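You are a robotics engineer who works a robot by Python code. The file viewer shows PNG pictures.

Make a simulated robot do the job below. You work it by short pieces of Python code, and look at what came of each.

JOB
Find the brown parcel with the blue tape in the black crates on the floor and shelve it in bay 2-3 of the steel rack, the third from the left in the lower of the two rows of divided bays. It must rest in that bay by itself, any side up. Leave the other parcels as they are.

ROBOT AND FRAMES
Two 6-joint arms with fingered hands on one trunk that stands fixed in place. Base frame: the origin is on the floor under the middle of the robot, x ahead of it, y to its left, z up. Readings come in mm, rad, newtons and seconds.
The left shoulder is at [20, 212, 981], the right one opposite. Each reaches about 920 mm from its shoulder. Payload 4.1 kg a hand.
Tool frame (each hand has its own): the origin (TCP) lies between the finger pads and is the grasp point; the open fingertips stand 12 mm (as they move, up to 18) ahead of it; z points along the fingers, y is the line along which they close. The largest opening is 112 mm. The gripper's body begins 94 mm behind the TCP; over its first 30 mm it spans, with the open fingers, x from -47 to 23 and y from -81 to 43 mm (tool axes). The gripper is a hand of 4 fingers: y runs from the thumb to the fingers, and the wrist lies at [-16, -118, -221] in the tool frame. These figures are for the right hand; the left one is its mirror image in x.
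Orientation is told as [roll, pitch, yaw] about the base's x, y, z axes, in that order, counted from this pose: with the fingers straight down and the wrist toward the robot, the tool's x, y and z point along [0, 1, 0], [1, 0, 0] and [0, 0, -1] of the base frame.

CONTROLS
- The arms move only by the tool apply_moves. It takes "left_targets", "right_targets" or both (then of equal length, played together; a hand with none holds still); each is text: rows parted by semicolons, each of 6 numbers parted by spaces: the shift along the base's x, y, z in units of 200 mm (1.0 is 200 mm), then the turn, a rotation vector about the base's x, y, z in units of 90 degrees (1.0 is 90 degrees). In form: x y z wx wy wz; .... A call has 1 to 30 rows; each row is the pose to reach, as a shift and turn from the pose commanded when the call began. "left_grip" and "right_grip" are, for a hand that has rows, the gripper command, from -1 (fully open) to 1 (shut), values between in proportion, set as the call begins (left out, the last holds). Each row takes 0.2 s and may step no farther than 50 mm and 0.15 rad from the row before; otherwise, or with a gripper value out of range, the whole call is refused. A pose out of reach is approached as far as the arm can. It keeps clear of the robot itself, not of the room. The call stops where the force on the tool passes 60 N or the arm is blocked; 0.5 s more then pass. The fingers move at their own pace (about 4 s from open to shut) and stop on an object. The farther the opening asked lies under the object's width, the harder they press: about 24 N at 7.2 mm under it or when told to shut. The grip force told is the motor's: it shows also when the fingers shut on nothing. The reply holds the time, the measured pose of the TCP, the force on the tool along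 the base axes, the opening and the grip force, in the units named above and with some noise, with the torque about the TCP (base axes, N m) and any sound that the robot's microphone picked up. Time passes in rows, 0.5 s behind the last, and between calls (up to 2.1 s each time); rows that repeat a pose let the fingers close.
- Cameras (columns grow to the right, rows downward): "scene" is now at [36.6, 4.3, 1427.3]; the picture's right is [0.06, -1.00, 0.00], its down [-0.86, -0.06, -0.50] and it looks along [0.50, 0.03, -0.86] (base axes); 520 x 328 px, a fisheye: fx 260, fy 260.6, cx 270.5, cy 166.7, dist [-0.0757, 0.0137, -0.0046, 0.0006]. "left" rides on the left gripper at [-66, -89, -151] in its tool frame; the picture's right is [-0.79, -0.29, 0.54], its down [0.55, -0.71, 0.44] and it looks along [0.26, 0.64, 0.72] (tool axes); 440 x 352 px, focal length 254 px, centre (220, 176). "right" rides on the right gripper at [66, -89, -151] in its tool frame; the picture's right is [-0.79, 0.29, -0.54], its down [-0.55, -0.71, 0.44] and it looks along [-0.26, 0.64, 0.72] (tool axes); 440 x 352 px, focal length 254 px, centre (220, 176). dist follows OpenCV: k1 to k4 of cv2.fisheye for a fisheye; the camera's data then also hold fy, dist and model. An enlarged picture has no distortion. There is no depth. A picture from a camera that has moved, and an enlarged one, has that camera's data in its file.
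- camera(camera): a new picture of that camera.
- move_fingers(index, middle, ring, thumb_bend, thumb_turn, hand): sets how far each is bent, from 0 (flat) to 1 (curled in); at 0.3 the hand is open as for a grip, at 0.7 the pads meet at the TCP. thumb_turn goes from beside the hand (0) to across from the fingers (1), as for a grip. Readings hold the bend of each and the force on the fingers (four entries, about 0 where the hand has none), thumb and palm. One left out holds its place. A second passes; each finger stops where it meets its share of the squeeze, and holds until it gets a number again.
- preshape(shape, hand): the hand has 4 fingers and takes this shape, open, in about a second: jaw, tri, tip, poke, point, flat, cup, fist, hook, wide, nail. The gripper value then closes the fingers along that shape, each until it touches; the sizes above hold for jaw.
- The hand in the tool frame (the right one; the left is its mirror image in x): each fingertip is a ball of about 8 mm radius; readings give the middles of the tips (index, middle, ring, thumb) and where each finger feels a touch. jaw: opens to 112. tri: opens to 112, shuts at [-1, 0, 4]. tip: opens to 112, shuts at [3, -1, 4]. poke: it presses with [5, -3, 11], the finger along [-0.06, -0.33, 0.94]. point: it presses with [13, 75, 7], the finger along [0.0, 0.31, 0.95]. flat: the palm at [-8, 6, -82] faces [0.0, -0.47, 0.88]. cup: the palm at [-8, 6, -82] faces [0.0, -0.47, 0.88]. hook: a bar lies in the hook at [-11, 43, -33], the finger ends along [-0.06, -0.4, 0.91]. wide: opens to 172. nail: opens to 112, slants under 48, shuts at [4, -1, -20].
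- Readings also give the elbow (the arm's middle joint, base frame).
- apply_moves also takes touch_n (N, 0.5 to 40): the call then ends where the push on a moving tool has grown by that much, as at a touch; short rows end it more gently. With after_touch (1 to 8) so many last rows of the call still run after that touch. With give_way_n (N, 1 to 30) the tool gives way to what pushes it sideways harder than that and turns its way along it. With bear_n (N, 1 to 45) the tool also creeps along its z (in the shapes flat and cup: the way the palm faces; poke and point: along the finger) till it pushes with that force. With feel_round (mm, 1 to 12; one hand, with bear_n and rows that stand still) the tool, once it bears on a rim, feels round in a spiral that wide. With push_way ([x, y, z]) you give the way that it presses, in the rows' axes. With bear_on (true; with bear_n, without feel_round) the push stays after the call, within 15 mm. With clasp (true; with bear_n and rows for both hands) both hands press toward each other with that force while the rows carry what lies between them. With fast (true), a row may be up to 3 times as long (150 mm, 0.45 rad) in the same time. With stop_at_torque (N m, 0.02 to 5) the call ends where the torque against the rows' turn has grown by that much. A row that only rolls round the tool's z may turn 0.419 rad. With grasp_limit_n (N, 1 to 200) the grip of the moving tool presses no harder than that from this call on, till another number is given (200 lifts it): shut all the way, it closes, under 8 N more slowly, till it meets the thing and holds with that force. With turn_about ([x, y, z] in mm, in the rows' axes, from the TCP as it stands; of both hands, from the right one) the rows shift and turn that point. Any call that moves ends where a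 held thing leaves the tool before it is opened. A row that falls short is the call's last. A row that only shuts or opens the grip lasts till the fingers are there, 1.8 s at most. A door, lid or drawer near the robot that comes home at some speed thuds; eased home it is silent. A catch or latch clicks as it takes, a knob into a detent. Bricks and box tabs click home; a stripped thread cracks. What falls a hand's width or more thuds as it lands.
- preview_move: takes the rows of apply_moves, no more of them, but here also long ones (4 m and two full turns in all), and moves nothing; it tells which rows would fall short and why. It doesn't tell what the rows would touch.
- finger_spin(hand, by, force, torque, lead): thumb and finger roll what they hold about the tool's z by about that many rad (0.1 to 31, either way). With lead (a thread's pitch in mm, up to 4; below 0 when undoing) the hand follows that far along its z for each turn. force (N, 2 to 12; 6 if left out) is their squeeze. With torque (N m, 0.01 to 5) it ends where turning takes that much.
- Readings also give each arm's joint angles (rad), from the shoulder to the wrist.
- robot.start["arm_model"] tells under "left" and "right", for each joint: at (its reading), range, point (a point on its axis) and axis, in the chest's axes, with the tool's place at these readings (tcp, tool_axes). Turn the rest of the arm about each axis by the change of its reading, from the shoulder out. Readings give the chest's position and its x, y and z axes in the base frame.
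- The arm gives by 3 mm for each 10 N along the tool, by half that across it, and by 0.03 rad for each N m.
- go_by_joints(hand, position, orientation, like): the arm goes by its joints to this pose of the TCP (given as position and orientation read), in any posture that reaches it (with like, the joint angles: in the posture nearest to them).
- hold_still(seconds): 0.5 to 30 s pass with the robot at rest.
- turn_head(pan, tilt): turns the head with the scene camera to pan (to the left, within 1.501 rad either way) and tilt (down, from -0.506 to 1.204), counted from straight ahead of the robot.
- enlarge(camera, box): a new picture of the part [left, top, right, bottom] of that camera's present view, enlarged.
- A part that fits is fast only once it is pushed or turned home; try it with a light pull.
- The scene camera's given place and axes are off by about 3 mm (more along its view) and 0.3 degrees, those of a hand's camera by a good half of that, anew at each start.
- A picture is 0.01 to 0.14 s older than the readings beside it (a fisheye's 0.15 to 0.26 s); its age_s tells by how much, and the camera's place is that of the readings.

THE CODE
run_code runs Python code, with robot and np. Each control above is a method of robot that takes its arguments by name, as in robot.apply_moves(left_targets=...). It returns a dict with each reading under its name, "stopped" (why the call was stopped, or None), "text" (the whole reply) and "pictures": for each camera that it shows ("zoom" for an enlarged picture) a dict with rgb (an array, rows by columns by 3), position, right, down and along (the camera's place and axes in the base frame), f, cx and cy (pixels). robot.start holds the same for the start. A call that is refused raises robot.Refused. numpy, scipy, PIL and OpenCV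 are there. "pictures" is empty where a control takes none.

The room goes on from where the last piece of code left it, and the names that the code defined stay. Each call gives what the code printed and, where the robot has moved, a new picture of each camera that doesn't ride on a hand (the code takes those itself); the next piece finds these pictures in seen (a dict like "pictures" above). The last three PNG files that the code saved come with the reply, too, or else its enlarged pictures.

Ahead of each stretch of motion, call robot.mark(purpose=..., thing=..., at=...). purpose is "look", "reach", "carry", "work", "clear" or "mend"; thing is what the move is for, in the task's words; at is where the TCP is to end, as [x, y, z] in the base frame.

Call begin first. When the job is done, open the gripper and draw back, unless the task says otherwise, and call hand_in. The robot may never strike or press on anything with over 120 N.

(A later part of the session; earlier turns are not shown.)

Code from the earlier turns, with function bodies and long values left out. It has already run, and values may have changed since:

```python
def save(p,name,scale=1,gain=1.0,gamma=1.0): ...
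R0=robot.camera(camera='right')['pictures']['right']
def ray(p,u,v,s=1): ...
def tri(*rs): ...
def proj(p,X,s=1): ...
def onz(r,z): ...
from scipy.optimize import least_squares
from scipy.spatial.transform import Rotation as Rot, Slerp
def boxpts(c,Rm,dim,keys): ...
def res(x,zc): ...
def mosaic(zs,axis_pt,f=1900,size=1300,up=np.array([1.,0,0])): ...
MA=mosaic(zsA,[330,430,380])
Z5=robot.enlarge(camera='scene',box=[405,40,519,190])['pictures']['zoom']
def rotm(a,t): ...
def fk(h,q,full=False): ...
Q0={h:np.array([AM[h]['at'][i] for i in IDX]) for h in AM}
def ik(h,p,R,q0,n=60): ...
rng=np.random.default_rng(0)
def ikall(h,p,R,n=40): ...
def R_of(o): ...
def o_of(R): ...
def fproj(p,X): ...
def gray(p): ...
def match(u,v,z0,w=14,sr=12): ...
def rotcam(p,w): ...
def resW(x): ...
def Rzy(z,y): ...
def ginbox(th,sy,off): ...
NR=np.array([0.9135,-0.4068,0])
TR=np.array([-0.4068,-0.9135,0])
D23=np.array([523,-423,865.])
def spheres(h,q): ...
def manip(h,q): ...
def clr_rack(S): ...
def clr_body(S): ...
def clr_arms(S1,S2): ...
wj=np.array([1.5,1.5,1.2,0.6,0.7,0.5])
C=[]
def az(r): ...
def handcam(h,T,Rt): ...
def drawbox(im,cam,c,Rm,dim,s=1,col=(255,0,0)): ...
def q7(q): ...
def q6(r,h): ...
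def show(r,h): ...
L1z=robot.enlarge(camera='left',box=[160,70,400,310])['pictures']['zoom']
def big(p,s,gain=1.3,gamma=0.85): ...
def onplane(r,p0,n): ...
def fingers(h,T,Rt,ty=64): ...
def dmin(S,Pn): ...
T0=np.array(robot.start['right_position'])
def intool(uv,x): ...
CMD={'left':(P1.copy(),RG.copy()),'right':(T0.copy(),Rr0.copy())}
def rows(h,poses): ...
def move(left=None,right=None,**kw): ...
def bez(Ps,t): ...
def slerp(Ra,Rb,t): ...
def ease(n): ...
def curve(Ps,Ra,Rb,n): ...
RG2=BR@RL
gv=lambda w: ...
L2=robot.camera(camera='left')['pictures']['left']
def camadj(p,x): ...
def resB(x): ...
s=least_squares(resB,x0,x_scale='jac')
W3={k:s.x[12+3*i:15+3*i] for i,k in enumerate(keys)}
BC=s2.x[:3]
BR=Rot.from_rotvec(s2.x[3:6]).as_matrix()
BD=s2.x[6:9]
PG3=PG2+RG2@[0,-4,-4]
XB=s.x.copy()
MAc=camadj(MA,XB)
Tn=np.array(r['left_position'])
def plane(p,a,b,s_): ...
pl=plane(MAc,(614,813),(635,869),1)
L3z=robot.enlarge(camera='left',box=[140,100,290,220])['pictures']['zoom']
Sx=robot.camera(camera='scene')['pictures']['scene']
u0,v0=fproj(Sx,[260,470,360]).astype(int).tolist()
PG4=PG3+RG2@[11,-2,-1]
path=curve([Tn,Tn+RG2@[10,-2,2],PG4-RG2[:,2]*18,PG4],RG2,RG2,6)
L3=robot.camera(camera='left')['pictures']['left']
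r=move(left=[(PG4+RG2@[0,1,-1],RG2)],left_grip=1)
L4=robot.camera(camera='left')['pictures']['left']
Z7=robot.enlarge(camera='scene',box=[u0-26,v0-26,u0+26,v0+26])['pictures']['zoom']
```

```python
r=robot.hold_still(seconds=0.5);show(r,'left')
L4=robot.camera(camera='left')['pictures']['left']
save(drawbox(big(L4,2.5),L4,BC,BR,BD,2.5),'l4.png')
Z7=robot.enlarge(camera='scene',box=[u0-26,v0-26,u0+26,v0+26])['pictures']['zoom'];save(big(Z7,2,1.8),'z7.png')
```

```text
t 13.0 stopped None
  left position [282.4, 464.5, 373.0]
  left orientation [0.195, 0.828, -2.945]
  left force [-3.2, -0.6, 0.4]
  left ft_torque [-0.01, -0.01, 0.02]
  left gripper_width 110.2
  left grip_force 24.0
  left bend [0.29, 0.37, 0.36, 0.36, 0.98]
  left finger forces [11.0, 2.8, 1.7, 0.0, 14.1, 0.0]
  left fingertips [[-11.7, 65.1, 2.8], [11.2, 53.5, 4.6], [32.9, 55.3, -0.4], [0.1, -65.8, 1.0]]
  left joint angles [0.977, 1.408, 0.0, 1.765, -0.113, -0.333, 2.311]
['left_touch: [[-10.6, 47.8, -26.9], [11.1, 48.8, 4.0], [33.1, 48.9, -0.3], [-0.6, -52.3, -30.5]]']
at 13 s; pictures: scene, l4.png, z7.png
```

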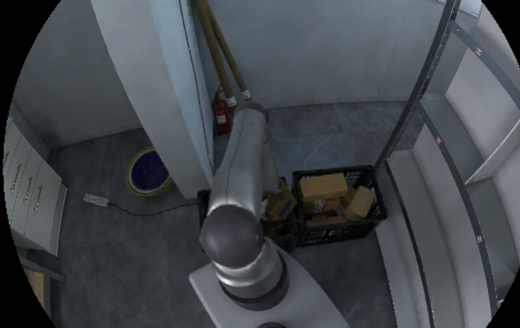

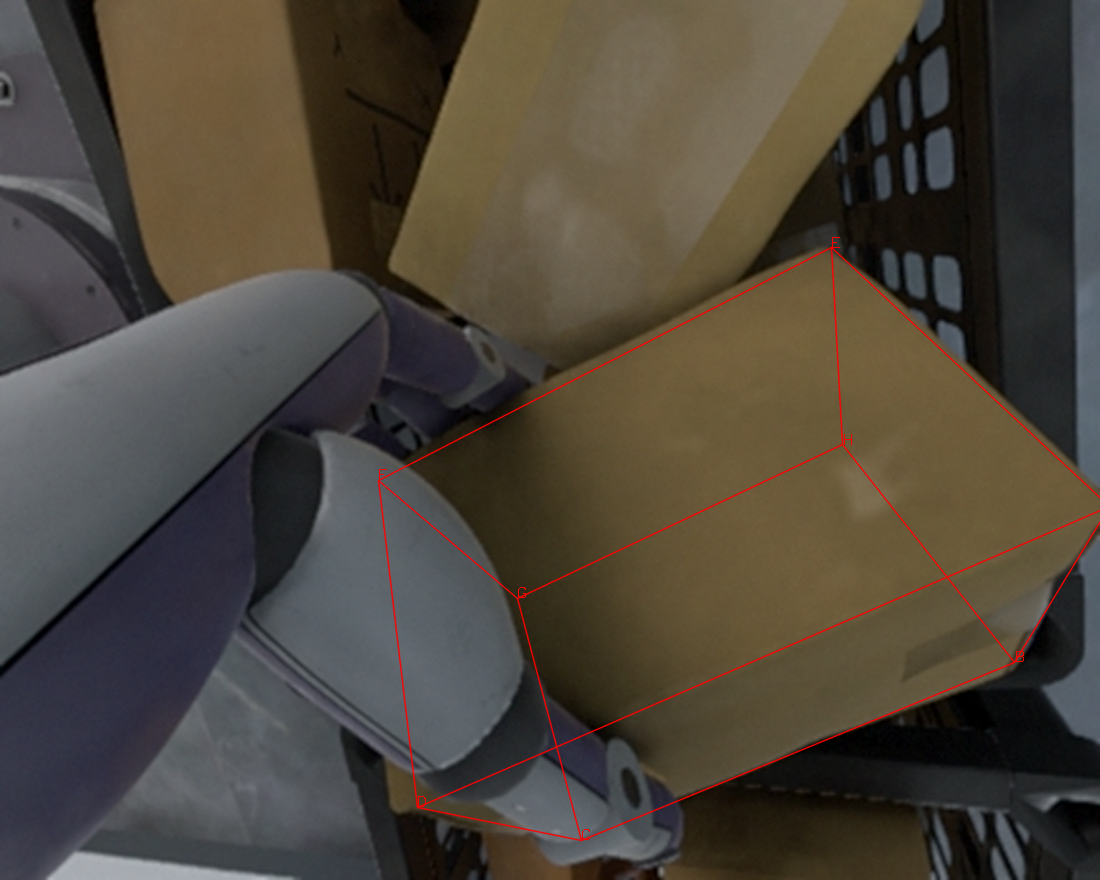

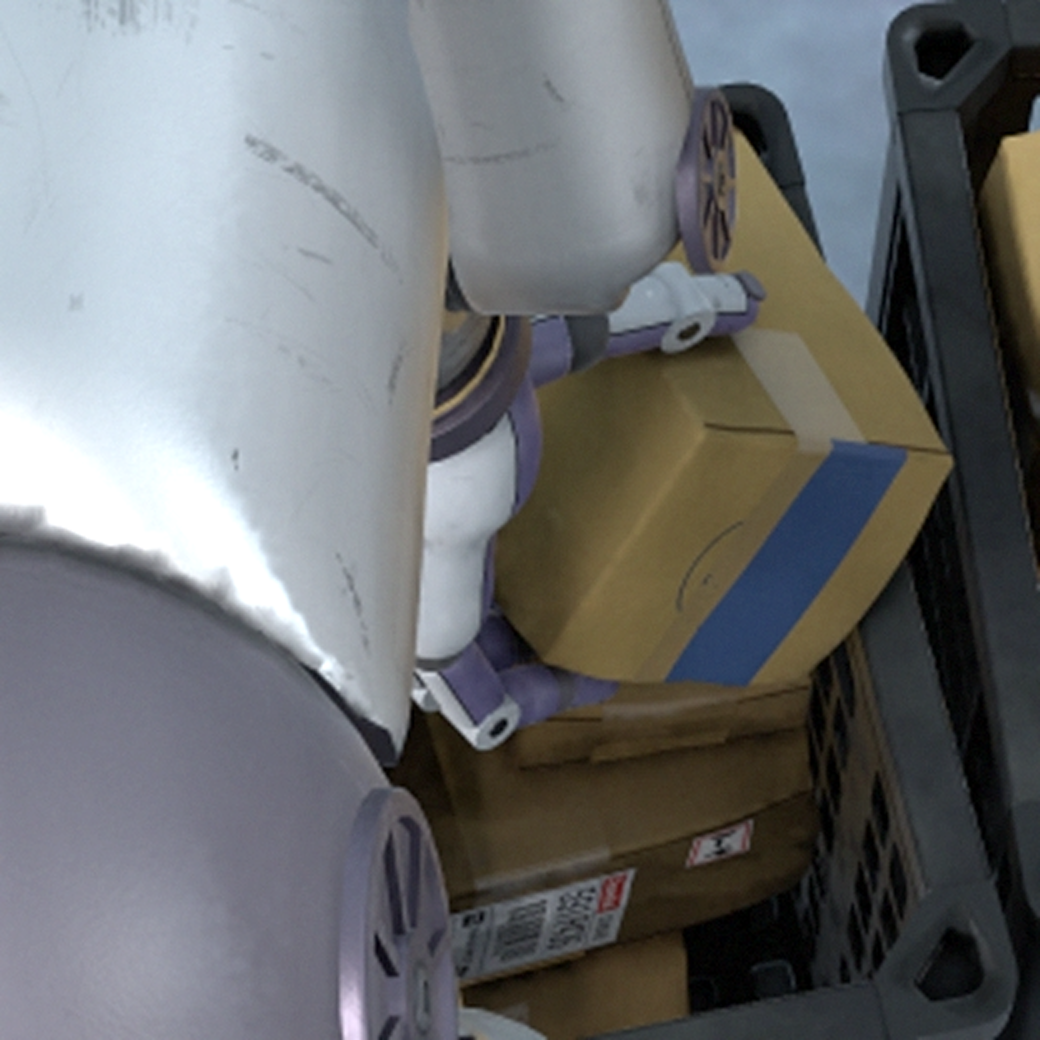

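```python
Tg=np.array(r['left_position']);Rg=R_of(r['left_orientation'])
bT=Rg.T@(BC-Tg);bR=Rg.T@BR;print(bT,bR)
p0=CMD['left'][0];P5=p0+[-10,-8,70]
robot.mark(purpose='carry',thing='brown parcel with the blue tape',at=P5.round(0).tolist())
r=move(left=curve([p0,P5],RG2,RG2,7));show(r,'left')
def boxnow(r):
    T=np.array(r['left_position']);R=R_of(r['left_orientation']);return T+R@bT,R@bR
L5=robot.camera(camera='left')['pictures']['left']
save(drawbox(big(L5,2.5),L5,*boxnow(r),BD,2.5),'l5.png')
Z7=robot.enlarge(camera='scene',box=[u0-30,v0-36,u0+30,v0+24])['pictures']['zoom'];save(drawbox(big(Z7,2,1.8),Z7,*boxnow(r),BD,2),'z7.png')
```

```text
[-27.744  -4.315  33.661] [[ 0.191 -0.981  0.015]
 [-0.012 -0.017 -1.   ]
 [ 0.981  0.191 -0.015]]
t 15.2 stopped None
  left position [273.3, 455.6, 444.8]
  left orientation [0.196, 0.828, -2.943]
  left force [0.1, -0.5, -4.1]
  left ft_torque [-0.09, 0.14, -0.01]
  left gripper_width 99.9
  left grip_force 24.0
  left bend [0.28, 0.36, 0.36, 0.37, 0.97]
  left finger forces [27.4, 8.1, 5.8, 0.0, 40.0, 0.0]
  left fingertips [[-11.8, 65.5, 2.4], [11.4, 54.1, 5.2], [32.6, 56.8, 0.4], [-0.1, -61.9, 2.2]]
  left joint angles [0.948, 1.232, 0.0, 2.012, -0.077, -0.403, 2.3]
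['left_touch: [[-10.6, 50.5, -26.3], [10.8, 49.7, 3.9], [34.1, 50.3, 0.2], [-0.9, -50.5, -30.0]]', "left joints allow a turn about the tool's z of: [5.585, -0.175]"]
at 15 s; pictures: scene, l5.png, z7.png
```

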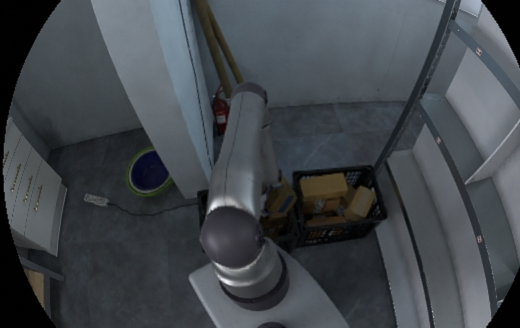

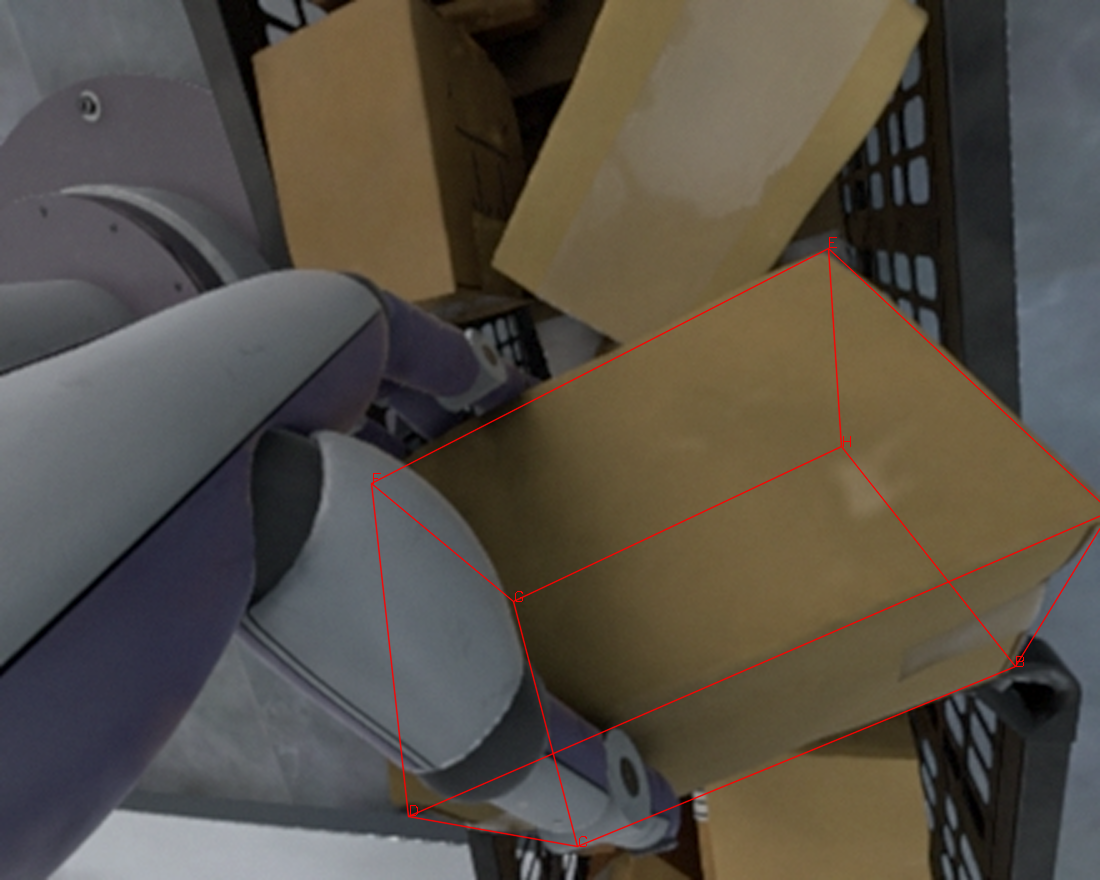

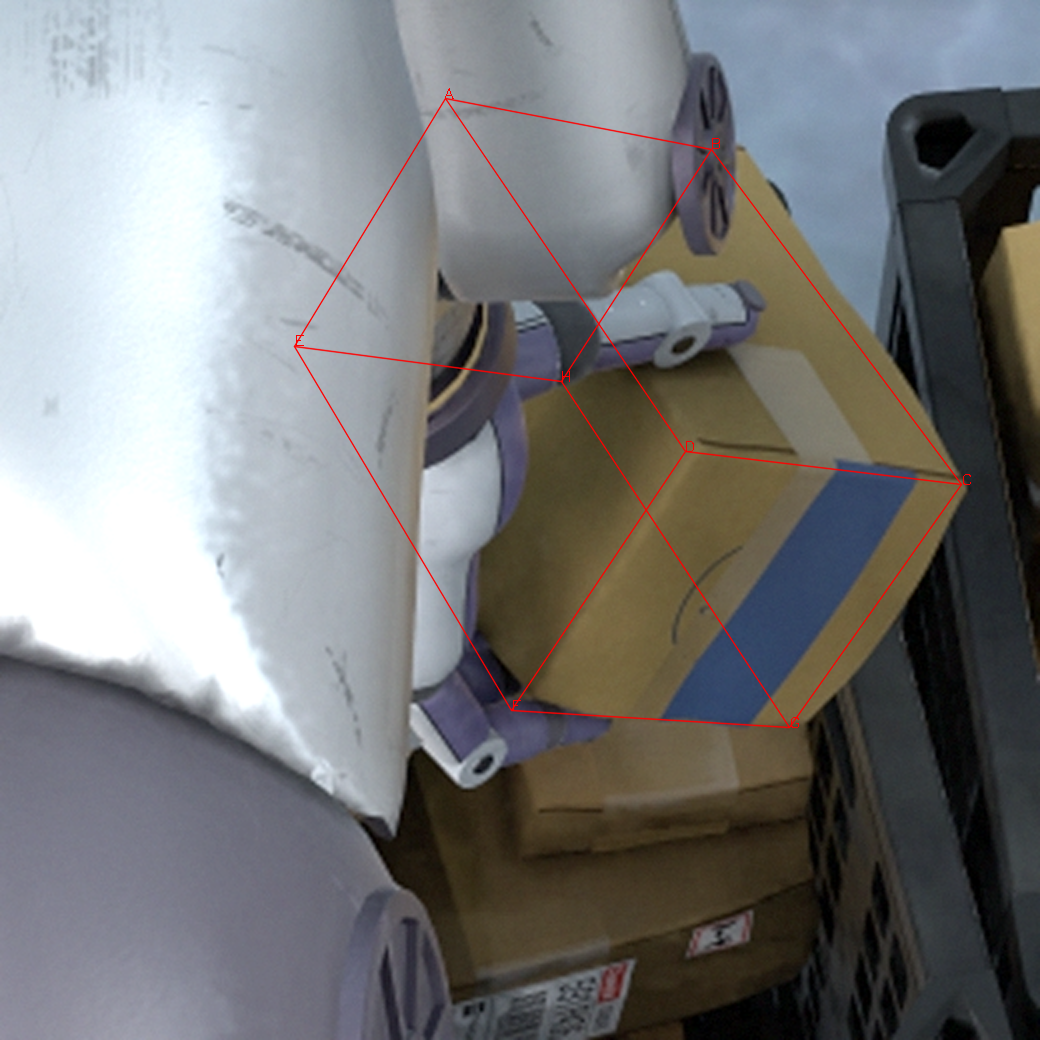

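```python
qL5=q6(r,'left');bT=bT+[0,2.5,1.5]
# upper beam height from the first head view
for uv in((140,577),(555,668),(800,722)):print('beam bottom',onplane(ray(Z5,*uv,2),D23,NR).round(0))
print('beam top',onplane(ray(Z5,132,528,2),D23,NR).round(0))
RK=np.array([NR,TR,[0,0,1]])
RB=np.array([[[0,180],[-900,900],[-55,0]],[[0,180],[-900,900],[305,375]],[[178,200],[-900,900],[-865,1000]],[[0,180],[-900,900],[-440,-370]]]+[[[0,180],[t-5,t+5],[0,900]] for t in(-425,0,410)],float)
def clr_bay(S):
    L=(S[:,:3]-D23)@RK.T
    d=np.maximum(np.maximum(RB[None,:,:,0]-L[:,None],L[:,None]-RB[None,:,:,1]),0)
    return (np.linalg.norm(d,axis=2)-S[:,3:4]).min()
PHI=12
pR_,RR_=ginbox(180+PHI,-1,(BD[0]/2-25,18))
def place_pose(psi,sl,dep=88):
    ex=-(rotm([0,0,1],np.radians(psi))@NR);Rb=np.array([ex,[0,0,1],np.cross(ex,[0,0,1])]).T
    pb=D23+TR*sl+NR*dep+[0,0,BD[1]/2+1]
    return pb+Rb@pR_,Rb@RR_
for psi in(-20,0,20,40,60,75):
  for sl in(130,205):
    p,R=place_pose(psi,sl)
    for q in ikall('right',p,R,14):
        print(psi,sl,q.round(2),round(manip('right',q),2),round(clr_bay(spheres('right',q))))
```

```text
beam bottom [ 696.  -34. 1202.]
beam bottom [ 524. -421. 1202.]
beam bottom [ 449. -589. 1201.]
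beam top [ 702.  -20. 1243.]
-20 130 [ 0.29  0.66  2.11 -2.04  1.58 -2.09] 0.45 -4
-20 130 [ 0.18  0.69  1.68  1.21 -1.48  0.67] -0.43 -4
-20 205 [ 0.32  0.63  1.72  1.11 -1.38  0.69] -0.41 14
-20 205 [ 0.47  0.59  2.12 -2.21  1.5  -2.1 ] 0.44 32
0 130 [ 0.53  0.53  2.28 -2.59  1.42 -2.04] 0.43 44
0 130 [ 0.28  0.55  1.98  0.83 -1.29  0.84] -0.38 44
0 205 [ 0.45  0.5   1.98  0.68 -1.18  0.88] -0.36 50
0 205 [ 0.73  0.48  2.21 -2.78  1.29 -2.02] 0.42 50
20 130 [ 0.47  0.45  2.14  0.3  -1.12  1.03] -0.36 50
20 205 [ 0.97  0.44  2.05  2.86  1.   -1.79] 0.33 50
20 205 [ 0.65  0.43  2.09  0.1  -1.02  1.12] -0.36 50
40 130 [ 0.7   0.43  2.13 -0.35 -0.99  1.31] -0.36 50
40 130 [ 0.97  0.45  1.89  2.39  0.89 -1.51] 0.28 50
40 205 [ 1.09  0.48  1.69  2.15  0.85 -1.26] 0.26 50
40 205 [ 0.88  0.45  2.02 -0.59 -0.96  1.47] -0.35 50
60 130 [ 0.91  0.51  1.92 -1.05 -0.99  1.69] -0.33 35
60 130 [ 1.    0.55  1.48  1.74  0.92 -0.95] 0.29 35
60 205 [ 1.06  0.58  1.73 -1.26 -1.04  1.88] -0.31 35
60 205 [ 1.1   0.62  1.25  1.58  1.   -0.74] 0.3 35
75 130 [ 0.99  0.69  1.11  1.42  1.12 -0.62] 0.3 23
75 130 [ 1.    0.64  1.61 -1.5  -1.11  2.01] -0.3 23
75 205 [ 1.12  0.75  1.32 -1.65 -1.21  2.21] -0.26 4
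75 205 [ 1.09  0.81  0.79  1.33  1.25 -0.43] 0.24 4
at 15 s; pictures: none, as the robot has not moved
```

```python
pP,RP=place_pose(10,190);qP,e=ik('right',pP,RP,[0.5,0.47,2.05,0.4,-1.1,1.0]);print(qP,e)
pPP=pP-NR*190+[0,0,35];qPP,e=ik('right',pPP,RP,qP);print('preplace',pPP,qPP,e)
def hand_state(ql):
    T,Rt=fk('left',ql);pb=T+Rt@bT;Rb=Rt@bR;return pb,Rb,pb+Rb@pR_,Rb@RR_
def resH(x,sgn,ref):
    ql,qr=x[:6],x[6:]
    pb,Rb,pr,Rr=hand_state(ql);T,Rt=fk('right',qr)
    S1=spheres('left',ql);S2=spheres('right',qr)
    h=lambda v:max(0,v)
    o=[*( (T-pr)*0.5),*(Rot.from_matrix(Rt@Rr.T).as_rotvec()*100)]
    for d in(ql-qL5,qr-Q0['right'],qr-ref): o+=list(d*wj/np.sqrt(np.linalg.norm(d*wj)+1e-3))
    o+=[h(70-clr_rack(S1))*.1,h(70-clr_rack(S2))*.1,h(50-clr_body(S1))*.1,h(50-clr_body(S2))*.1,h(ql[2]-2.25)*10,h(qr[2]-2.25)*10,h(abs(ql[4])-1.65)*10,h(abs(ql[5])-2.65)*10,h(.2-manip('left',ql))*20,h(.22-sgn*manip('right',qr))*20]
    return np.array(o)
SOL={}
for sgn in(1,-1):
    best=None
    for c in [c for c in C if c[1]==30][:8]:
        x0=np.r_[c[2],c[3]]
        if sgn<0:x0[10]=-0.5;x0[9]+=rng.normal(0,1)
        s=least_squares(resH,x0,args=(sgn,qPP),max_nfev=80)
        if best is None or s.cost<best.cost:best=s
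    SOL[sgn]=best.x;x=best.x;pb,Rb,pr,Rr=hand_state(x[:6])
    print(sgn,round(best.cost*2,2),x.round(2),pb.round(0),'ez',Rb[:,2],'zR',Rr[:,2],clr_rack(spheres('right',x[6:])),clr_body(spheres('left',x[:6])),manip('right',x[6:]))
```

```text
[ 0.506  0.463  2.064  0.446 -1.117  0.975] 2.4805704877476525e-06
preplace [ 325.699 -548.379  995.193] [ 0.552  0.109  2.566  0.359 -1.4    1.124] 0.2866816986867422
1 4.55 [-0.06  1.04  2.25 -1.31 -1.13  2.59 -0.11  0.36  2.05  0.12  0.44  1.36] [ 466. -119.  896.] ez [-0.34   0.483  0.807] zR [ 0.096  0.872 -0.481] 70.22521915223713 155.66026863217192 0.2184048703350398
-1 4.61 [ 0.21  1.08  2.1  -1.3  -1.37  1.94 -0.29  0.54  2.25 -0.3  -0.46  1.37] [530.  11. 908.] ez [-0.894  0.285  0.345] zR [ 0.126  0.9   -0.417] 69.89688162279603 185.0106413130863 -0.2183613489789434
at 15 s; pictures: none, as the robot has not moved
```

```python
PSI,SL=28,200
pP,RP=place_pose(PSI,SL);qP,e=ik('right',pP,RP,[0.7,0.43,2.1,-0.2,-1.0,1.2]);print(qP,e)
q=qP
for b in(30,60,90,120,150):
    q,e=ik('right',pP-RP[:,2]*b,RP,q);print(b,q.round(2),round(e,4),round(clr_bay(spheres('right',q))))
def resH2(x):
    o=resH(x,-1,qP);pb=hand_state(x[:6])[0]
    return np.r_[o,max(0,.27+manip('right',x[6:]))*20,max(0,x[8]-2.2)*10,max(0,170-(D23-pb)@NR)*.1]
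s=least_squares(resH2,SOL[-1],max_nfev=150);xH=s.x;qLH,qRH=xH[:6],xH[6:]
pbH,RbH,prH,RrH=hand_state(qLH);qRH,e=ik('right',prH,RrH,qRH)
print(xH.round(2),pbH,RbH,RrH,sep='\n');TLH,RLH=fk('left',qLH)
for b in(0,40,80,120):
    q,e=ik('right',prH-RrH[:,2]*b,RrH,qRH);q2,e2=ik('left',TLH-RLH[:,2]*b,RLH,qLH)
    print(b,q.round(2),round(manip('right',q),2),round(clr_rack(spheres('right',q))),q2.round(2),round(manip('left',q2),2))
BS=np.array([[i*(BD[0]/2-12),j*(BD[1]/2-12),k*(BD[2]/2-10)] for i in(-1,0,1) for j in(-1,0,1) for k in(-1,0,1)])
def boxS(h,q):
    T,Rt=fk(h,q)
    if h=='left':pb,Rb=T+Rt@bT,Rt@bR
    else: Rb=Rt@RR_.T;pb=T-Rb@pR_
    return np.c_[pb+BS@Rb.T,np.full(27,19)]
for t in np.linspace(0,1,11):
    q=qL5+(qLH-qL5)*t;S=np.vstack([spheres('left',q),boxS('left',q)])
    print(round(t,1),fk('left',q)[0].round(0),round(manip('left',q),2),round(clr_rack(S)),round(clr_body(S)),'ymax',round((S[:,1]+S[:,3]).max()),'zmin',round((S[:,2]-S[:,3]).min()),(fk('left',q)[1].T@[0,0,-1]).round(2))
qR1,e=ik('right',prH-RrH[:,2]*75,RrH,qRH)
for t in np.linspace(0,1,6):
    q=Q0['right']+(qR1-Q0['right'])*t;S=spheres('right',q)
    print(round(t,1),fk('right',q)[0].round(0),round(clr_bay(S)),round(clr_body(S)),round(clr_arms(S,spheres('left',qLH))),round(clr_arms(S,boxS('left',qLH))))
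```

```text
[ 0.734  0.429  2.093 -0.153 -0.988  1.242] 1.739575618728839e-05
30 [ 0.79  0.38  2.17 -0.21 -1.02  1.27] 0.0 57
60 [ 0.85  0.33  2.23 -0.28 -1.04  1.31] 0.0 63
90 [ 0.92  0.29  2.29 -0.36 -1.07  1.34] 0.0 61
120 [ 1.    0.24  2.34 -0.44 -1.09  1.38] 0.0 60
150 [ 1.08  0.2   2.39 -0.54 -1.12  1.43] 0.0 65
[ 0.31  1.16  2.08 -1.29 -1.28  1.89 -0.2   0.76  2.2  -0.53 -0.6   1.54]
[535.536  35.447 834.018]
[[-0.131  0.468 -0.874]
 [-0.977  0.091  0.195]
 [ 0.171  0.879  0.446]]
[[ 0.485  0.874  0.03 ]
 [ 0.292 -0.195  0.936]
 [ 0.824 -0.446 -0.35 ]]
0 [-0.2   0.76  2.2  -0.53 -0.6   1.54] -0.27 70 [ 0.31  1.16  2.08 -1.29 -1.28  1.89] 0.39
40 [-0.12  0.69  2.24 -0.67 -0.57  1.6 ] -0.24 56 [ 0.41  1.17  2.02 -1.41 -1.26  1.94] 0.38
80 [-0.02  0.62  2.26 -0.84 -0.56  1.69] -0.22 42 [ 0.5   1.19  1.95 -1.52 -1.25  2.  ] 0.37
120 [ 0.08  0.56  2.26 -1.04 -0.54  1.81] -0.2 28 [ 0.59  1.21  1.86 -1.63 -1.26  2.07] 0.36
0.0 [274. 456. 446.] 0.26 481 177 ymax 585 zmin 332 [-0.13  0.74  0.66]
0.1 [330. 446. 462.] 0.3 429 173 ymax 572 zmin 360 [-0.06  0.82  0.56]
0.2 [385. 426. 485.] 0.32 365 170 ymax 558 zmin 398 [0.03 0.89 0.46]
0.3 [435. 397. 513.] 0.33 293 168 ymax 543 zmin 432 [0.13 0.93 0.34]
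0.4 [479. 359. 546.] 0.33 230 166 ymax 527 zmin 466 [0.24 0.94 0.23]
0.5 [515. 314. 583.] 0.34 178 166 ymax 510 zmin 499 [0.36 0.93 0.11]
0.6 [540. 263. 623.] 0.34 126 166 ymax 492 zmin 534 [0.47 0.88 0.01]
0.7 [553. 211. 666.] 0.35 90 166 ymax 474 zmin 574 [ 0.58  0.81 -0.1 ]
0.8 [555. 158. 711.] 0.36 72 168 ymax 455 zmin 617 [ 0.68  0.71 -0.19]
0.9 [545. 107. 755.] 0.37 71 170 ymax 436 zmin 662 [ 0.76  0.59 -0.26]
1.0 [524.  61. 799.] 0.39 87 172 ymax 416 zmin 697 [ 0.82  0.46 -0.33]
0.0 [ 487. -298. 1139.] -3 184 401 350
0.2 [ 537. -247. 1077.] -1 188 372 266
0.4 [ 564. -193. 1013.] 32 201 293 185
0.6 [ 571. -142.  956.] 53 222 222 115
0.8 [560. -96. 911.] 24 243 163 64
1.0 [538. -60. 881.] 45 217 118 35
at 15 s; pictures: none, as the robot has not moved
```

```python
RB[1,2]=[335,380]
def resH3(x):
    ql,qr=x[:6],x[6:]
    pb,Rb,pr,Rr=hand_state(ql);T,Rt=fk('right',qr)
    S1=spheres('left',ql);S2=spheres('right',qr);h=lambda v:max(0,v)
    o=[*((T-pr)*0.5),*(Rot.from_matrix(Rt@Rr.T).as_rotvec()*100)]
    for d in(ql-qL5,qr-Q0['right'],qr-qP): o+=list(d*wj/np.sqrt(np.linalg.norm(d*wj)+1e-3))
    o+=[h(110-clr_rack(S2))*.1,h(ql[2]-2.27)*10,h(qr[2]-2.27)*10,h(abs(ql[4])-1.65)*10,h(abs(ql[5])-2.6)*10,h(.27+manip('right',qr))*20]
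    return np.array(o)
s=least_squares(resH3,xH,max_nfev=150);xH=s.x;qLH,qRH=xH[:6],xH[6:]
pbH,RbH,prH,RrH=hand_state(qLH);qRH,e=ik('right',prH,RrH,qRH)
print(xH.round(2),pbH,RbH,sep='\n');TLH,RLH=fk('left',qLH)
qR1,e=ik('right',prH-RrH[:,2]*70,RrH,qRH);print(qR1,manip('right',qR1))
for t in np.linspace(0,1,11):
    q=Q0['right']+(qR1-Q0['right'])*t;S=spheres('right',q)
    print(round(t,1),fk('right',q)[0].round(0),round(manip('right',q),2),round(clr_bay(S)),round(clr_body(S)),round(clr_arms(S,spheres('left',qLH))),round(clr_arms(S,boxS('left',qLH))))
for t in np.linspace(0,1,11):
    q=qL5+(qLH-qL5)*t;S=np.vstack([spheres('left',q),boxS('left',q)])
    print(round(t,1),fk('left',q)[0].round(0),round(manip('left',q),2),round(clr_rack(S)),round(clr_body(S)),'zmin',round((S[:,2]-S[:,3]).min()))
```

```text
[ 0.38  1.23  2.16 -1.33 -1.21  1.92 -0.2   0.82  2.27 -0.47 -0.55  1.6 ]
[490.115  32.176 779.344]
[[-0.134  0.644 -0.753]
 [-0.968  0.079  0.239]
 [ 0.214  0.761  0.612]]
[-0.04   0.687  2.327 -0.73  -0.496  1.713] -0.21539291264512303
0.0 [ 487. -298. 1139.] 0.28 8 184 408 382
0.1 [ 512. -271. 1102.] 0.25 12 185 405 332
0.2 [ 531. -243. 1064.] 0.21 18 188 391 284
0.3 [ 544. -215. 1025.] 0.17 48 195 347 238
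0.4 [ 550. -187.  987.] 0.12 79 203 304 194
0.5 [ 551. -161.  951.] 0.06 51 214 264 153
0.6 [ 547. -136.  918.] 0.01 28 225 227 116
0.7 [ 539. -113.  889.] -0.05 28 236 193 85
0.8 [527. -92. 863.] -0.11 40 245 163 60
0.9 [513. -73. 842.] -0.16 60 217 138 45
1.0 [498. -58. 825.] -0.22 83 189 113 31
0.0 [274. 456. 446.] 0.26 481 177 zmin 332
0.1 [322. 440. 459.] 0.3 433 170 zmin 355
0.2 [368. 415. 476.] 0.32 375 162 zmin 384
0.3 [410. 383. 499.] 0.32 309 156 zmin 420
0.4 [447. 343. 525.] 0.32 252 150 zmin 448
0.5 [476. 298. 556.] 0.33 205 145 zmin 475
0.6 [495. 248. 590.] 0.33 160 141 zmin 503
0.7 [505. 198. 627.] 0.33 126 137 zmin 535
0.8 [504. 147. 666.] 0.34 109 134 zmin 571
0.9 [493. 100. 706.] 0.35 107 132 zmin 610
1.0 [473.  58. 747.] 0.37 120 131 zmin 651
at 15 s; pictures: none, as the robot has not moved
```

```python
qRm=np.array([-0.12,0.27,2.3,-0.73,0.55,1.15])
def trap(n,a=0.25):
    t=(np.arange(n)+0.5)/n;v=np.minimum(1,np.minimum(t,1-t)/a);v=np.sin(v*np.pi/2);return np.cumsum(v)/v.sum()
def steps(h,ps):
    ps=[CMD[h]]+ps
    return max(np.linalg.norm(a[0]-b[0]) for a,b in zip(ps[:-1],ps[1:])),max(np.linalg.norm(Rot.from_matrix(a[1]@b[1].T).as_rotvec()) for a,b in zip(ps[:-1],ps[1:]))
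N=20;ts=trap(N)
qL5c,e=ik('left',*CMD['left'],qL5)
qLc=(qL5c+qLH)/2+np.array([0,-0.18,0.05,0,0,0])
qsL=[bez([qL5c,qLc,qLH],t) for t in ts];qsR=[bez([Q0['right'],qRm],t) for t in ts]
pathL=[fk('left',q) for q in qsL];pathR=[fk('right',q) for q in qsR]
for a,b in list(zip(qsL,qsR))[1::2]:
    S=np.vstack([spheres('left',a),boxS('left',a)]);S2=spheres('right',b)
    print(fk('left',a)[0].round(0),round(manip('left',a),2),round(clr_rack(S)),round((S[:,2]-S[:,3]).min()),'|',fk('right',b)[0].round(0),round(manip('right',b),2),round(clr_bay(S2)),round(clr_arms(S,S2)))
for t in np.linspace(0,1,6):
    q=qRm+(qR1-qRm)*t;S=spheres('right',q)
    print(round(t,1),fk('right',q)[0].round(0),round(clr_bay(S)),round(clr_body(S)),round(clr_arms(S,boxS('left',qLH))))
print(steps('left',pathL),steps('right',pathR))
print(robot.preview_move(left_targets=rows('left',pathL),right_targets=rows('right',pathR))['text'])
```

```text
[296. 456. 454.] 0.28 462 345 | [ 487. -296. 1128.] 0.28 18 456
[347. 447. 480.] 0.3 415 383 | [ 486. -288. 1101.] 0.28 25 451
[405. 420. 515.] 0.31 336 434 | [ 482. -280. 1066.] 0.27 36 444
[455. 378. 552.] 0.32 261 474 | [ 475. -272. 1032.] 0.27 60 438
[492. 323. 591.] 0.32 202 509 | [ 464. -264.  999.] 0.26 81 431
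[513. 259. 631.] 0.33 147 542 | [ 450. -257.  966.] 0.25 88 424
[518. 192. 670.] 0.34 113 576 | [ 434. -250.  935.] 0.24 89 402
[505. 125. 707.] 0.35 104 612 | [ 415. -243.  906.] 0.22 92 305
[483.  75. 736.] 0.36 113 640 | [ 397. -238.  884.] 0.21 101 240
[473.  58. 747.] 0.37 120 651 | [ 390. -236.  877.] 0.21 107 218
0.0 [ 390. -236.  877.] 107 183 218
0.2 [ 419. -195.  855.] 95 207 171
0.4 [ 444. -154.  839.] 89 231 126
0.6 [ 466. -117.  829.] 84 221 88
0.8 [483. -85. 825.] 83 205 57
1.0 [498. -58. 825.] 83 189 31
(np.float64(39.22408311368627), np.float64(0.1392680551534753)) (np.float64(17.97823679644492), np.float64(0.03653946655770584))
every row is in reach
left fingertips at the last pose, as now bent (base frame): [[528.0, 43.0, 714.0], [504.0, 37.0, 706.0], [490.0, 36.0, 688.0], [425.0, 70.0, 786.0]]
right fingertips at the last pose, as now bent (base frame): [[446.0, -244.0, 846.0], [438.0, -265.0, 844.0], [430.0, -287.0, 845.0], [338.0, -213.0, 906.0]]
at 15 s; pictures: scene
```

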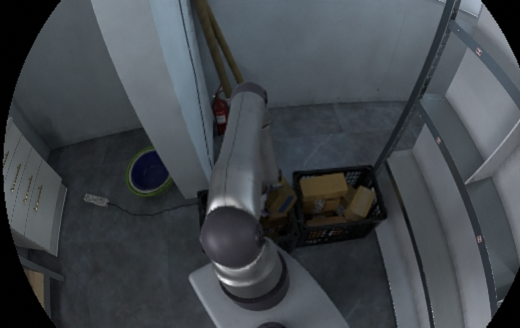

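```python
N=22;ts=trap(N)
qLc=(qL5c+qLH)/2+np.array([0,-0.22,0.08,0,0,0])
qsL=[bez([qL5c,qLc,qLH],t) for t in ts];qsR=[bez([Q0['right'],qRm],t) for t in ts]
offR=T0-fk('right',Q0['right'])[0]
pathL=[fk('left',q) for q in qsL];pathR=[(fk('right',q)[0]+offR,fk('right',q)[1]) for q in qsR]
print(steps('left',pathL))
robot.mark(purpose='carry',thing='brown parcel with the blue tape',at=pathL[-1][0].round(0).tolist())
r=move(left=pathL,right=pathR);show(r,'left');show(r,'right')
if not r['stopped']:
    r=robot.turn_head(pan=-0.35,tilt=0.9)
def zoom(X,w=30):
    Sx=robot.camera(camera='scene')['pictures']['scene'];u,v=fproj(Sx,X).astype(int).tolist()
    return robot.enlarge(camera='scene',box=[u-w,v-w,u+w,v+w])['pictures']['zoom']
L6=robot.camera(camera='left')['pictures']['left'];R6=robot.camera(camera='right')['pictures']['right']
Z8=zoom(boxnow(r)[0],42)
save(drawbox(big(L6,2.5),L6,*boxnow(r),BD,2.5),'l6.png');save(drawbox(big(R6,2.5),R6,*boxnow(r),BD,2.5),'r6.png');save(drawbox(big(Z8,2),Z8,*boxnow(r),BD,2),'z8.png')
```

```text
(np.float64(35.542336208056234), np.float64(0.12747056847403448))
t 19.9 stopped None
  left position [472.6, 58.4, 746.4]
  left orientation [-2.022, 0.678, -0.295]
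  left force [0.4, -0.7, -4.5]
  left ft_torque [0.06, 0.05, -0.01]
  left gripper_width 100.0
  left grip_force 23.6
  left bend [0.28, 0.37, 0.36, 0.36, 0.98]
  left finger forces [28.6, 7.8, 5.4, 0.0, 41.4, 0.0]
  left fingertips [[-12.3, 65.2, 3.0], [11.4, 54.1, 5.2], [32.8, 54.9, 1.5], [1.0, -62.4, 1.3]]
  left joint angles [0.379, 1.23, 0.0, 2.171, -1.33, -1.204, 1.913]
['left_touch: [[-11.1, 50.0, -26.1], [11.1, 48.5, 3.7], [33.8, 50.3, 0.0], [-1.2, -51.5, -29.6]]', "left joints allow a turn about the tool's z of: [1.396, -0.698]", "right joints allow a turn about the tool's z of: [2.269, -0.175]"]
t 19.9 stopped None
  right position [390.6, -235.7, 876.6]
  right orientation [0.089, 0.486, -0.382]
  right force [0.4, 0.6, -1.0]
  right ft_torque [0.0, -0.02, -0.01]
  right gripper_width 111.7
  right grip_force 0.1
  right bend [0.3, 0.3, 0.3, 0.3, 0.97]
  right finger forces [0.0, 0.0, 0.1, 0.1, 0.0, 0.0]
  right fingertips [[11.9, 63.7, 3.6], [-10.8, 64.4, 3.8], [-34.1, 63.5, 0.0], [0.4, -64.0, 2.0]]
  right joint angles [-0.12, 0.269, 0.0, 2.3, -0.737, 0.55, 1.15]
['left_touch: [[-11.1, 50.0, -26.1], [11.1, 48.5, 3.7], [33.8, 50.3, 0.0], [-1.2, -51.5, -29.6]]', "left joints allow a turn about the tool's z of: [1.396, -0.698]", "right joints allow a turn about the tool's z of: [2.269, -0.175]"]
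at 22 s; pictures: scene, l6.png, r6.png, z8.png
```

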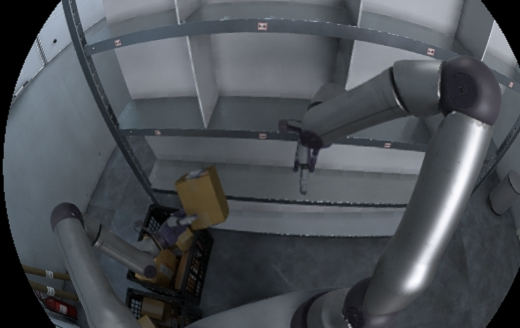

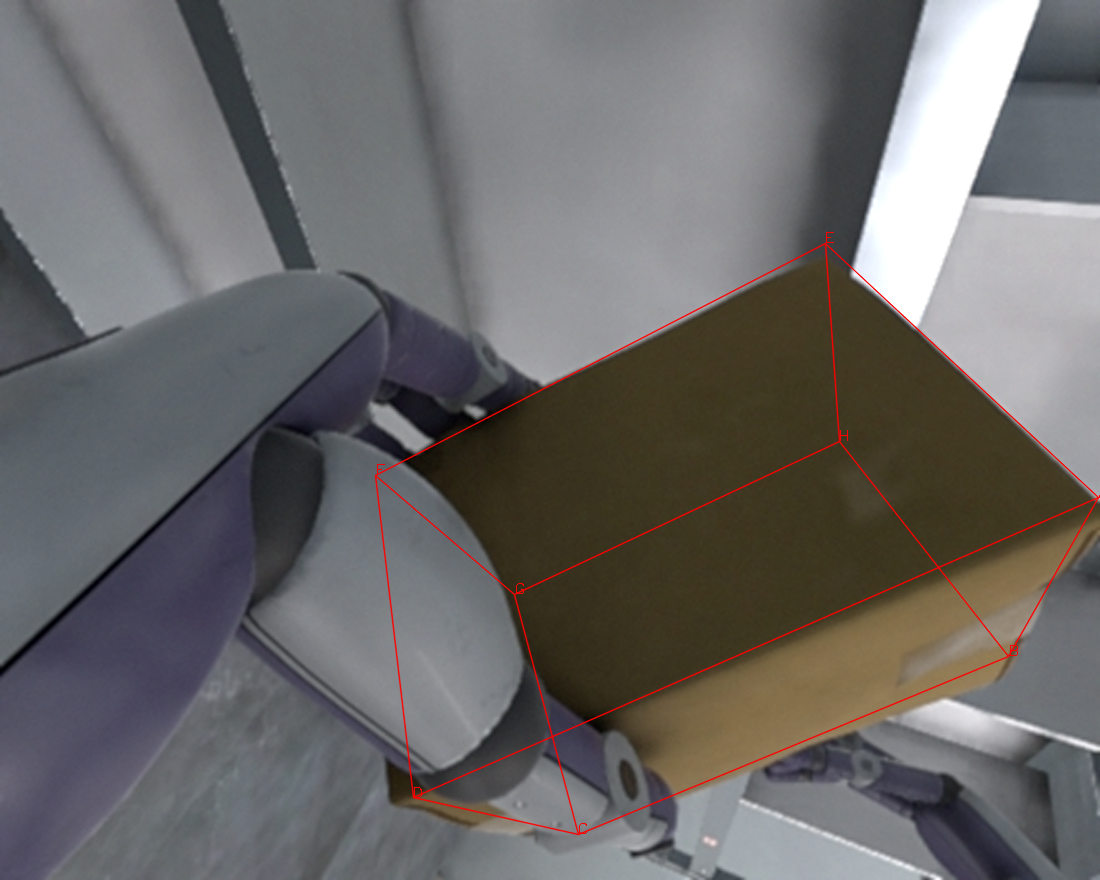

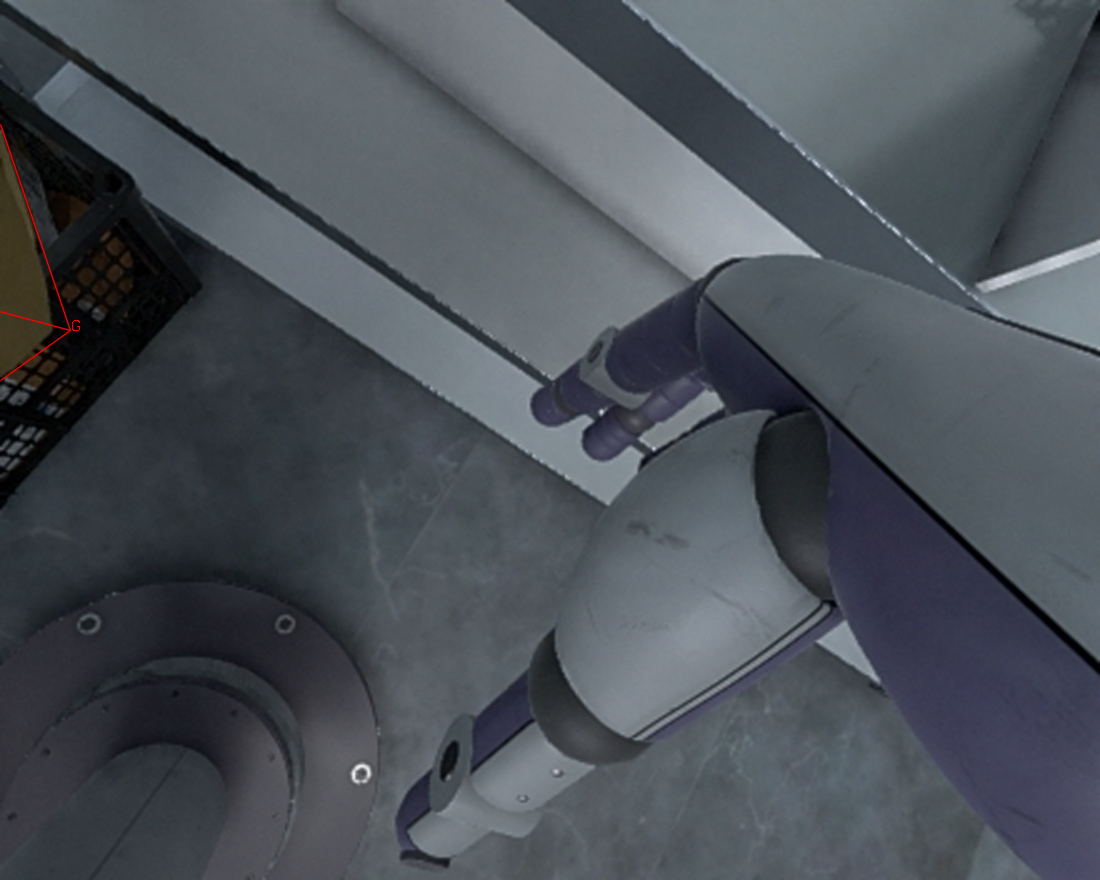

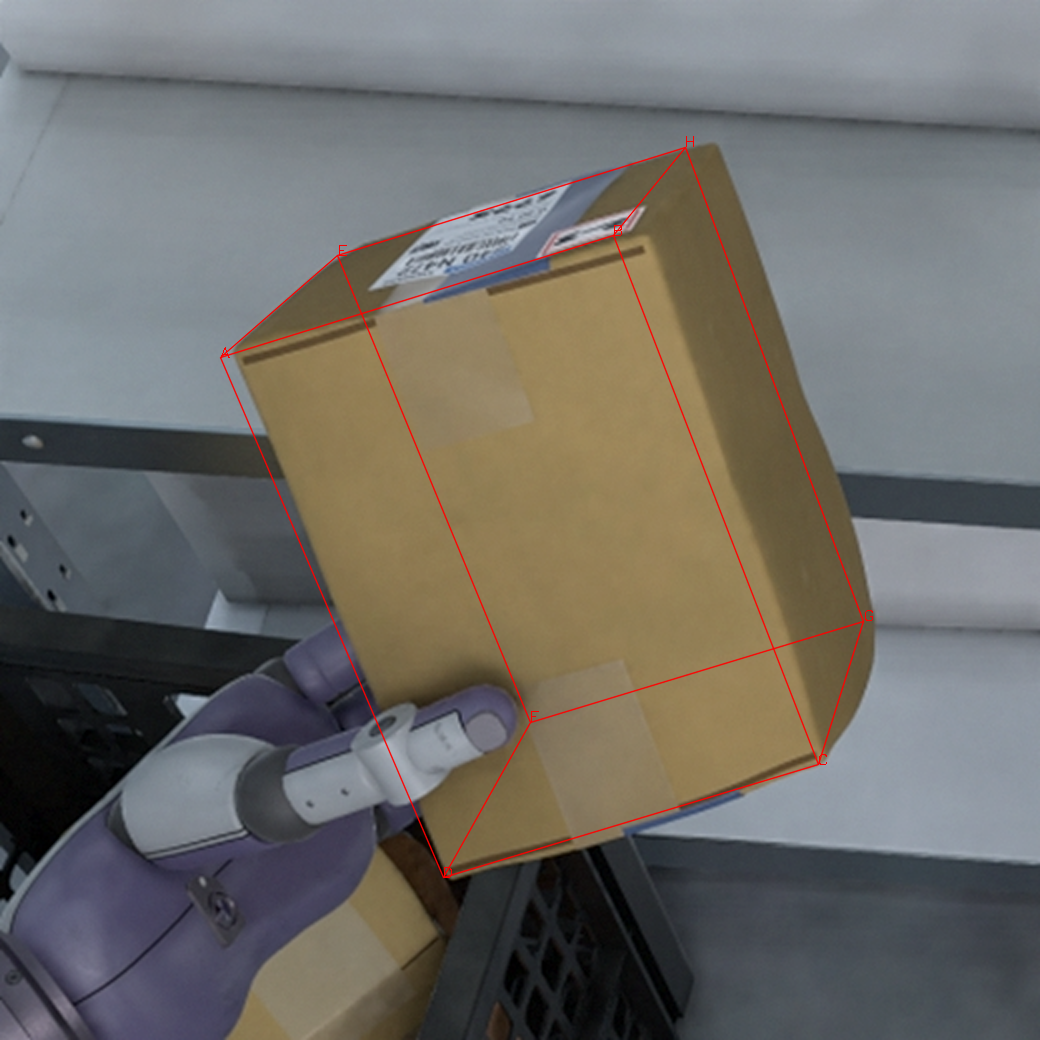

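```python
ob=[(Z8,2,dict(A=(233,353),B=(652,236),C=(824,760),D=(447,880),E=(350,248),H=(716,143))),(L6,2.5,dict(E=(826,252),A=(1112,515),B=(1001,682),D=(392,805))),(R6,2.5,dict(G=(54,340)))]
pb0,Rb0=boxnow(r)
def resF(x):
    Rm=Rot.from_rotvec(x[3:6]).as_matrix()@Rb0;o=[]
    for p,s_,d in ob:
        X=boxpts(x[:3],Rm,x[6:9],d.keys());dist=np.linalg.norm(X-p['position'],axis=1)[:,None]
        o.append(((proj(p,X,s_)-np.array(list(d.values())))/s_/p['f']*dist).ravel())
    return np.r_[np.concatenate(o),(x[6:9]-BD)*0.5]
s=least_squares(resF,np.r_[pb0,0,0,0,BD]);print(s.x,s.fun.round(1));print(Rb0.T@(s.x[:3]-pb0))
pbN=s.x[:3];RbN=Rot.from_rotvec(s.x[3:6]).as_matrix()@Rb0;BDn=s.x[6:9]
for k in 'ABDE':
    X,e=tri(ray(Z8,*ob[0][2][k],2),ray(L6,*ob[1][2][k],2.5));print(k,(RbN.T@(X-pbN)).round(1),e)
X,e=tri(ray(Z8,534,421,2),ray(L6,903,684,2.5));print('tape',(RbN.T@(X-pbN)).round(1),e)
TL=np.array(r['left_position']);RLn=R_of(r['left_orientation'])
for t in ([-11.1,50.0,-26.1],[11.1,48.5,3.7],[33.8,50.3,0.0],[-1.2,-51.5,-29.6]):print('touch',(RbN.T@(TL+RLn@t-pbN)).round(1))
print('thumb tip px',proj(Z8,TL+RLn@r['left_fingertips'][3],2))
X,e=tri(ray(R6,982,289,2.5),ray(Z5,361,897,2),ray(R0,386,553,2));print('d23',X,e)
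for uv in((623,0),(800,148),(990,308)):print(RK@(onz(ray(R6,*uv,2.5),X[2])-D23))
Z9=robot.enlarge(camera='scene',box=[330,60,450,180])['pictures']['zoom'];save(big(Z9,2),'z9.png')
```

```text
[486.199  30.642 781.447   0.031  -0.011  -0.026 107.464 152.383  93.319] [-0.3 -0.5 -3.   1.7 -0.8  5.2 -4.4 -0.1 -1.3  0.8 -2.4  3.3  3.9  2.9
 -0.9  0.3 -0.2 -3.6  5.7  0.2  7.4  0.4  1.1 -0.  -1. ]
[ 2.378 -1.015  3.423]
A [-53.8  76.1  46.8] [0.6, 0.6]
B [57.7 76.7 48.2] [0.7, 0.7]
D [-52.2 -80.6  43.6] [1.8, 1.8]
E [-54.2  75.6 -51.7] [0.1, 0.1]
tape [13.2 39.2 47.2] [0.6, 0.6]
touch [-58.7 -30.5 -54. ]
touch [-24.6 -45.1 -52.6]
touch [-22.9 -68.1 -54. ]
touch [-58.7 -39.   47.7]
thumb tip px [[460.622 732.524]]
d23 [ 526.179 -423.39   858.802] [3.4, 5.9, 2.8]
[  -4.227 -191.538   -6.198]
[  -3.987 -105.238   -6.198]
[-4.134  1.866 -6.198]
at 22 s; pictures: z9.png
```

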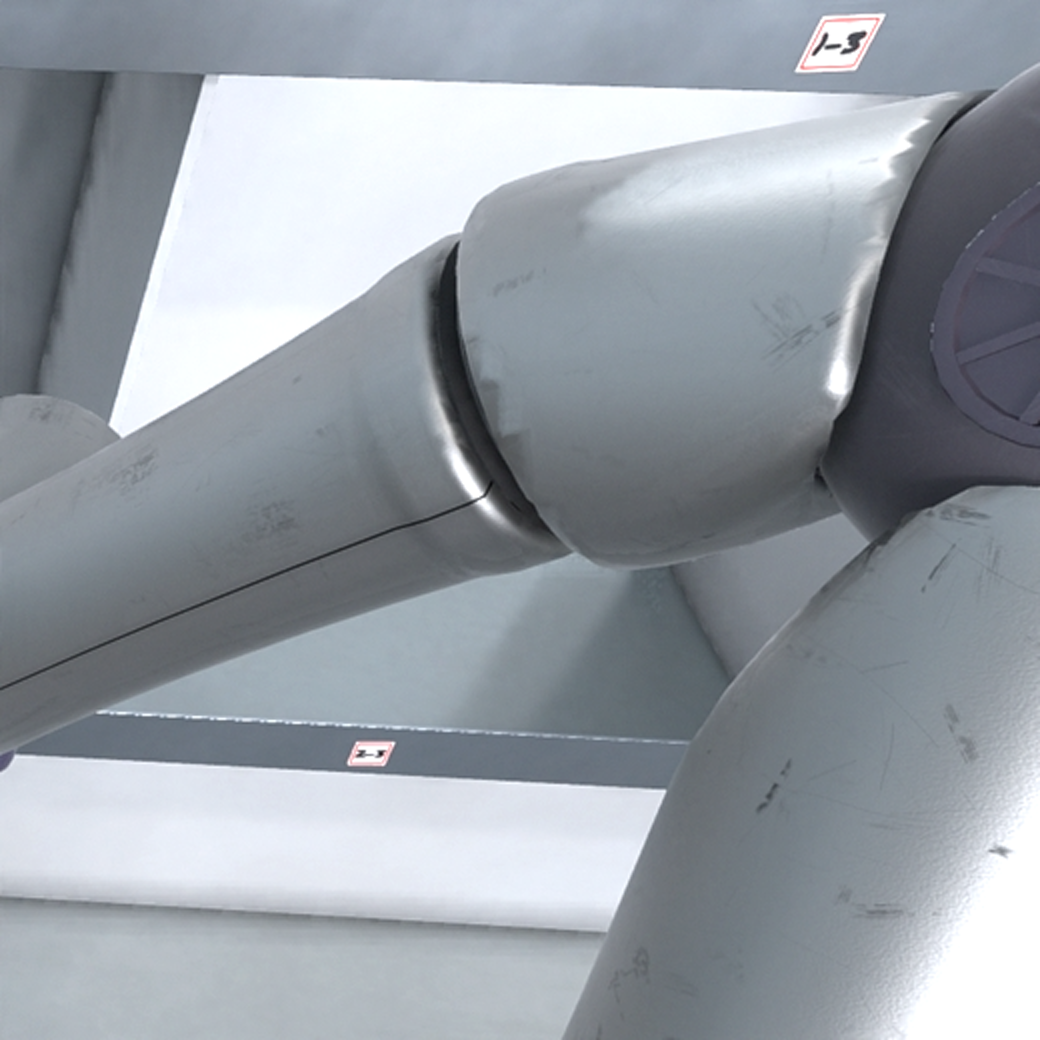

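```python
pbH=pbN+RbN@[0,-2,-3];RbH=RbN;BD=np.array([116,158,101.5])
bT=RLn.T@(pbH-TL);bR=RLn.T@RbH
pR_,RR_=ginbox(180+PHI,-1,(BD[0]/2-28,16))
prH=pbH+RbH@pR_;RrH=RbH@RR_
PR1=prH-RrH[:,2]*65
qR1,e=ik('right',PR1,RrH,qR1);print(qR1,e,manip('right',qR1))
robot.mark(purpose='reach',thing='brown parcel with the blue tape',at=prH.round(0).tolist())
r=robot.preshape(shape='wide',hand='right')
r=robot.go_by_joints(hand='right',position=PR1.tolist(),orientation=o_of(RrH).tolist(),like=q7(qR1));show(r,'right')
CMD['right']=(PR1.copy(),RrH.copy())
R7=robot.camera(camera='right')['pictures']['right']
Z8=zoom(pbH+[0,-50,0],55)
save(drawbox(big(R7,2.5),R7,*boxnow(r),BD,2.5),'r7.png');save(drawbox(big(Z8,2),Z8,*boxnow(r),BD,2),'z8.png')
print(robot.preview_move(right_targets=rows('right',curve([PR1,prH],RrH,RrH,6)))['text'])
```

```text
[-0.025  0.707  2.364 -0.677 -0.574  1.661] 3.760580961592456e-05 -0.2454381965355692
t 24.8 stopped None
  right position [491.7, -60.1, 818.4]
  right orientation [1.133, 0.654, -0.305]
  right force [-0.2, 0.2, 0.4]
  right ft_torque [0.02, -0.02, -0.04]
  right gripper_width 171.5
  right grip_force 0.0
  right bend [0.12, 0.14, 0.11, 0.0, 1.0]
  right finger forces [0.1, 0.1, 0.0, 0.0, 0.0, 0.1]
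  right fingertips [[15.7, 92.6, -19.1], [-11.0, 94.2, -18.2], [-37.6, 93.1, -22.8], [-0.3, -93.7, -18.3]]
  right joint angles [-0.024, 0.707, 0.0, 2.365, -0.675, -0.578, 1.658]
['left_touch: [[-10.8, 49.0, -26.2], [10.7, 49.3, 4.9], [32.4, 50.1, 0.0], [-1.7, -51.0, -30.0]]']
every row is in reach
right fingertips at the last pose, as now bent (base frame): [[572.0, -35.0, 756.0], [556.0, -41.0, 736.0], [538.0, -51.0, 720.0], [422.0, 7.0, 859.0]]
at 25 s; pictures: scene, r7.png, z8.png
```

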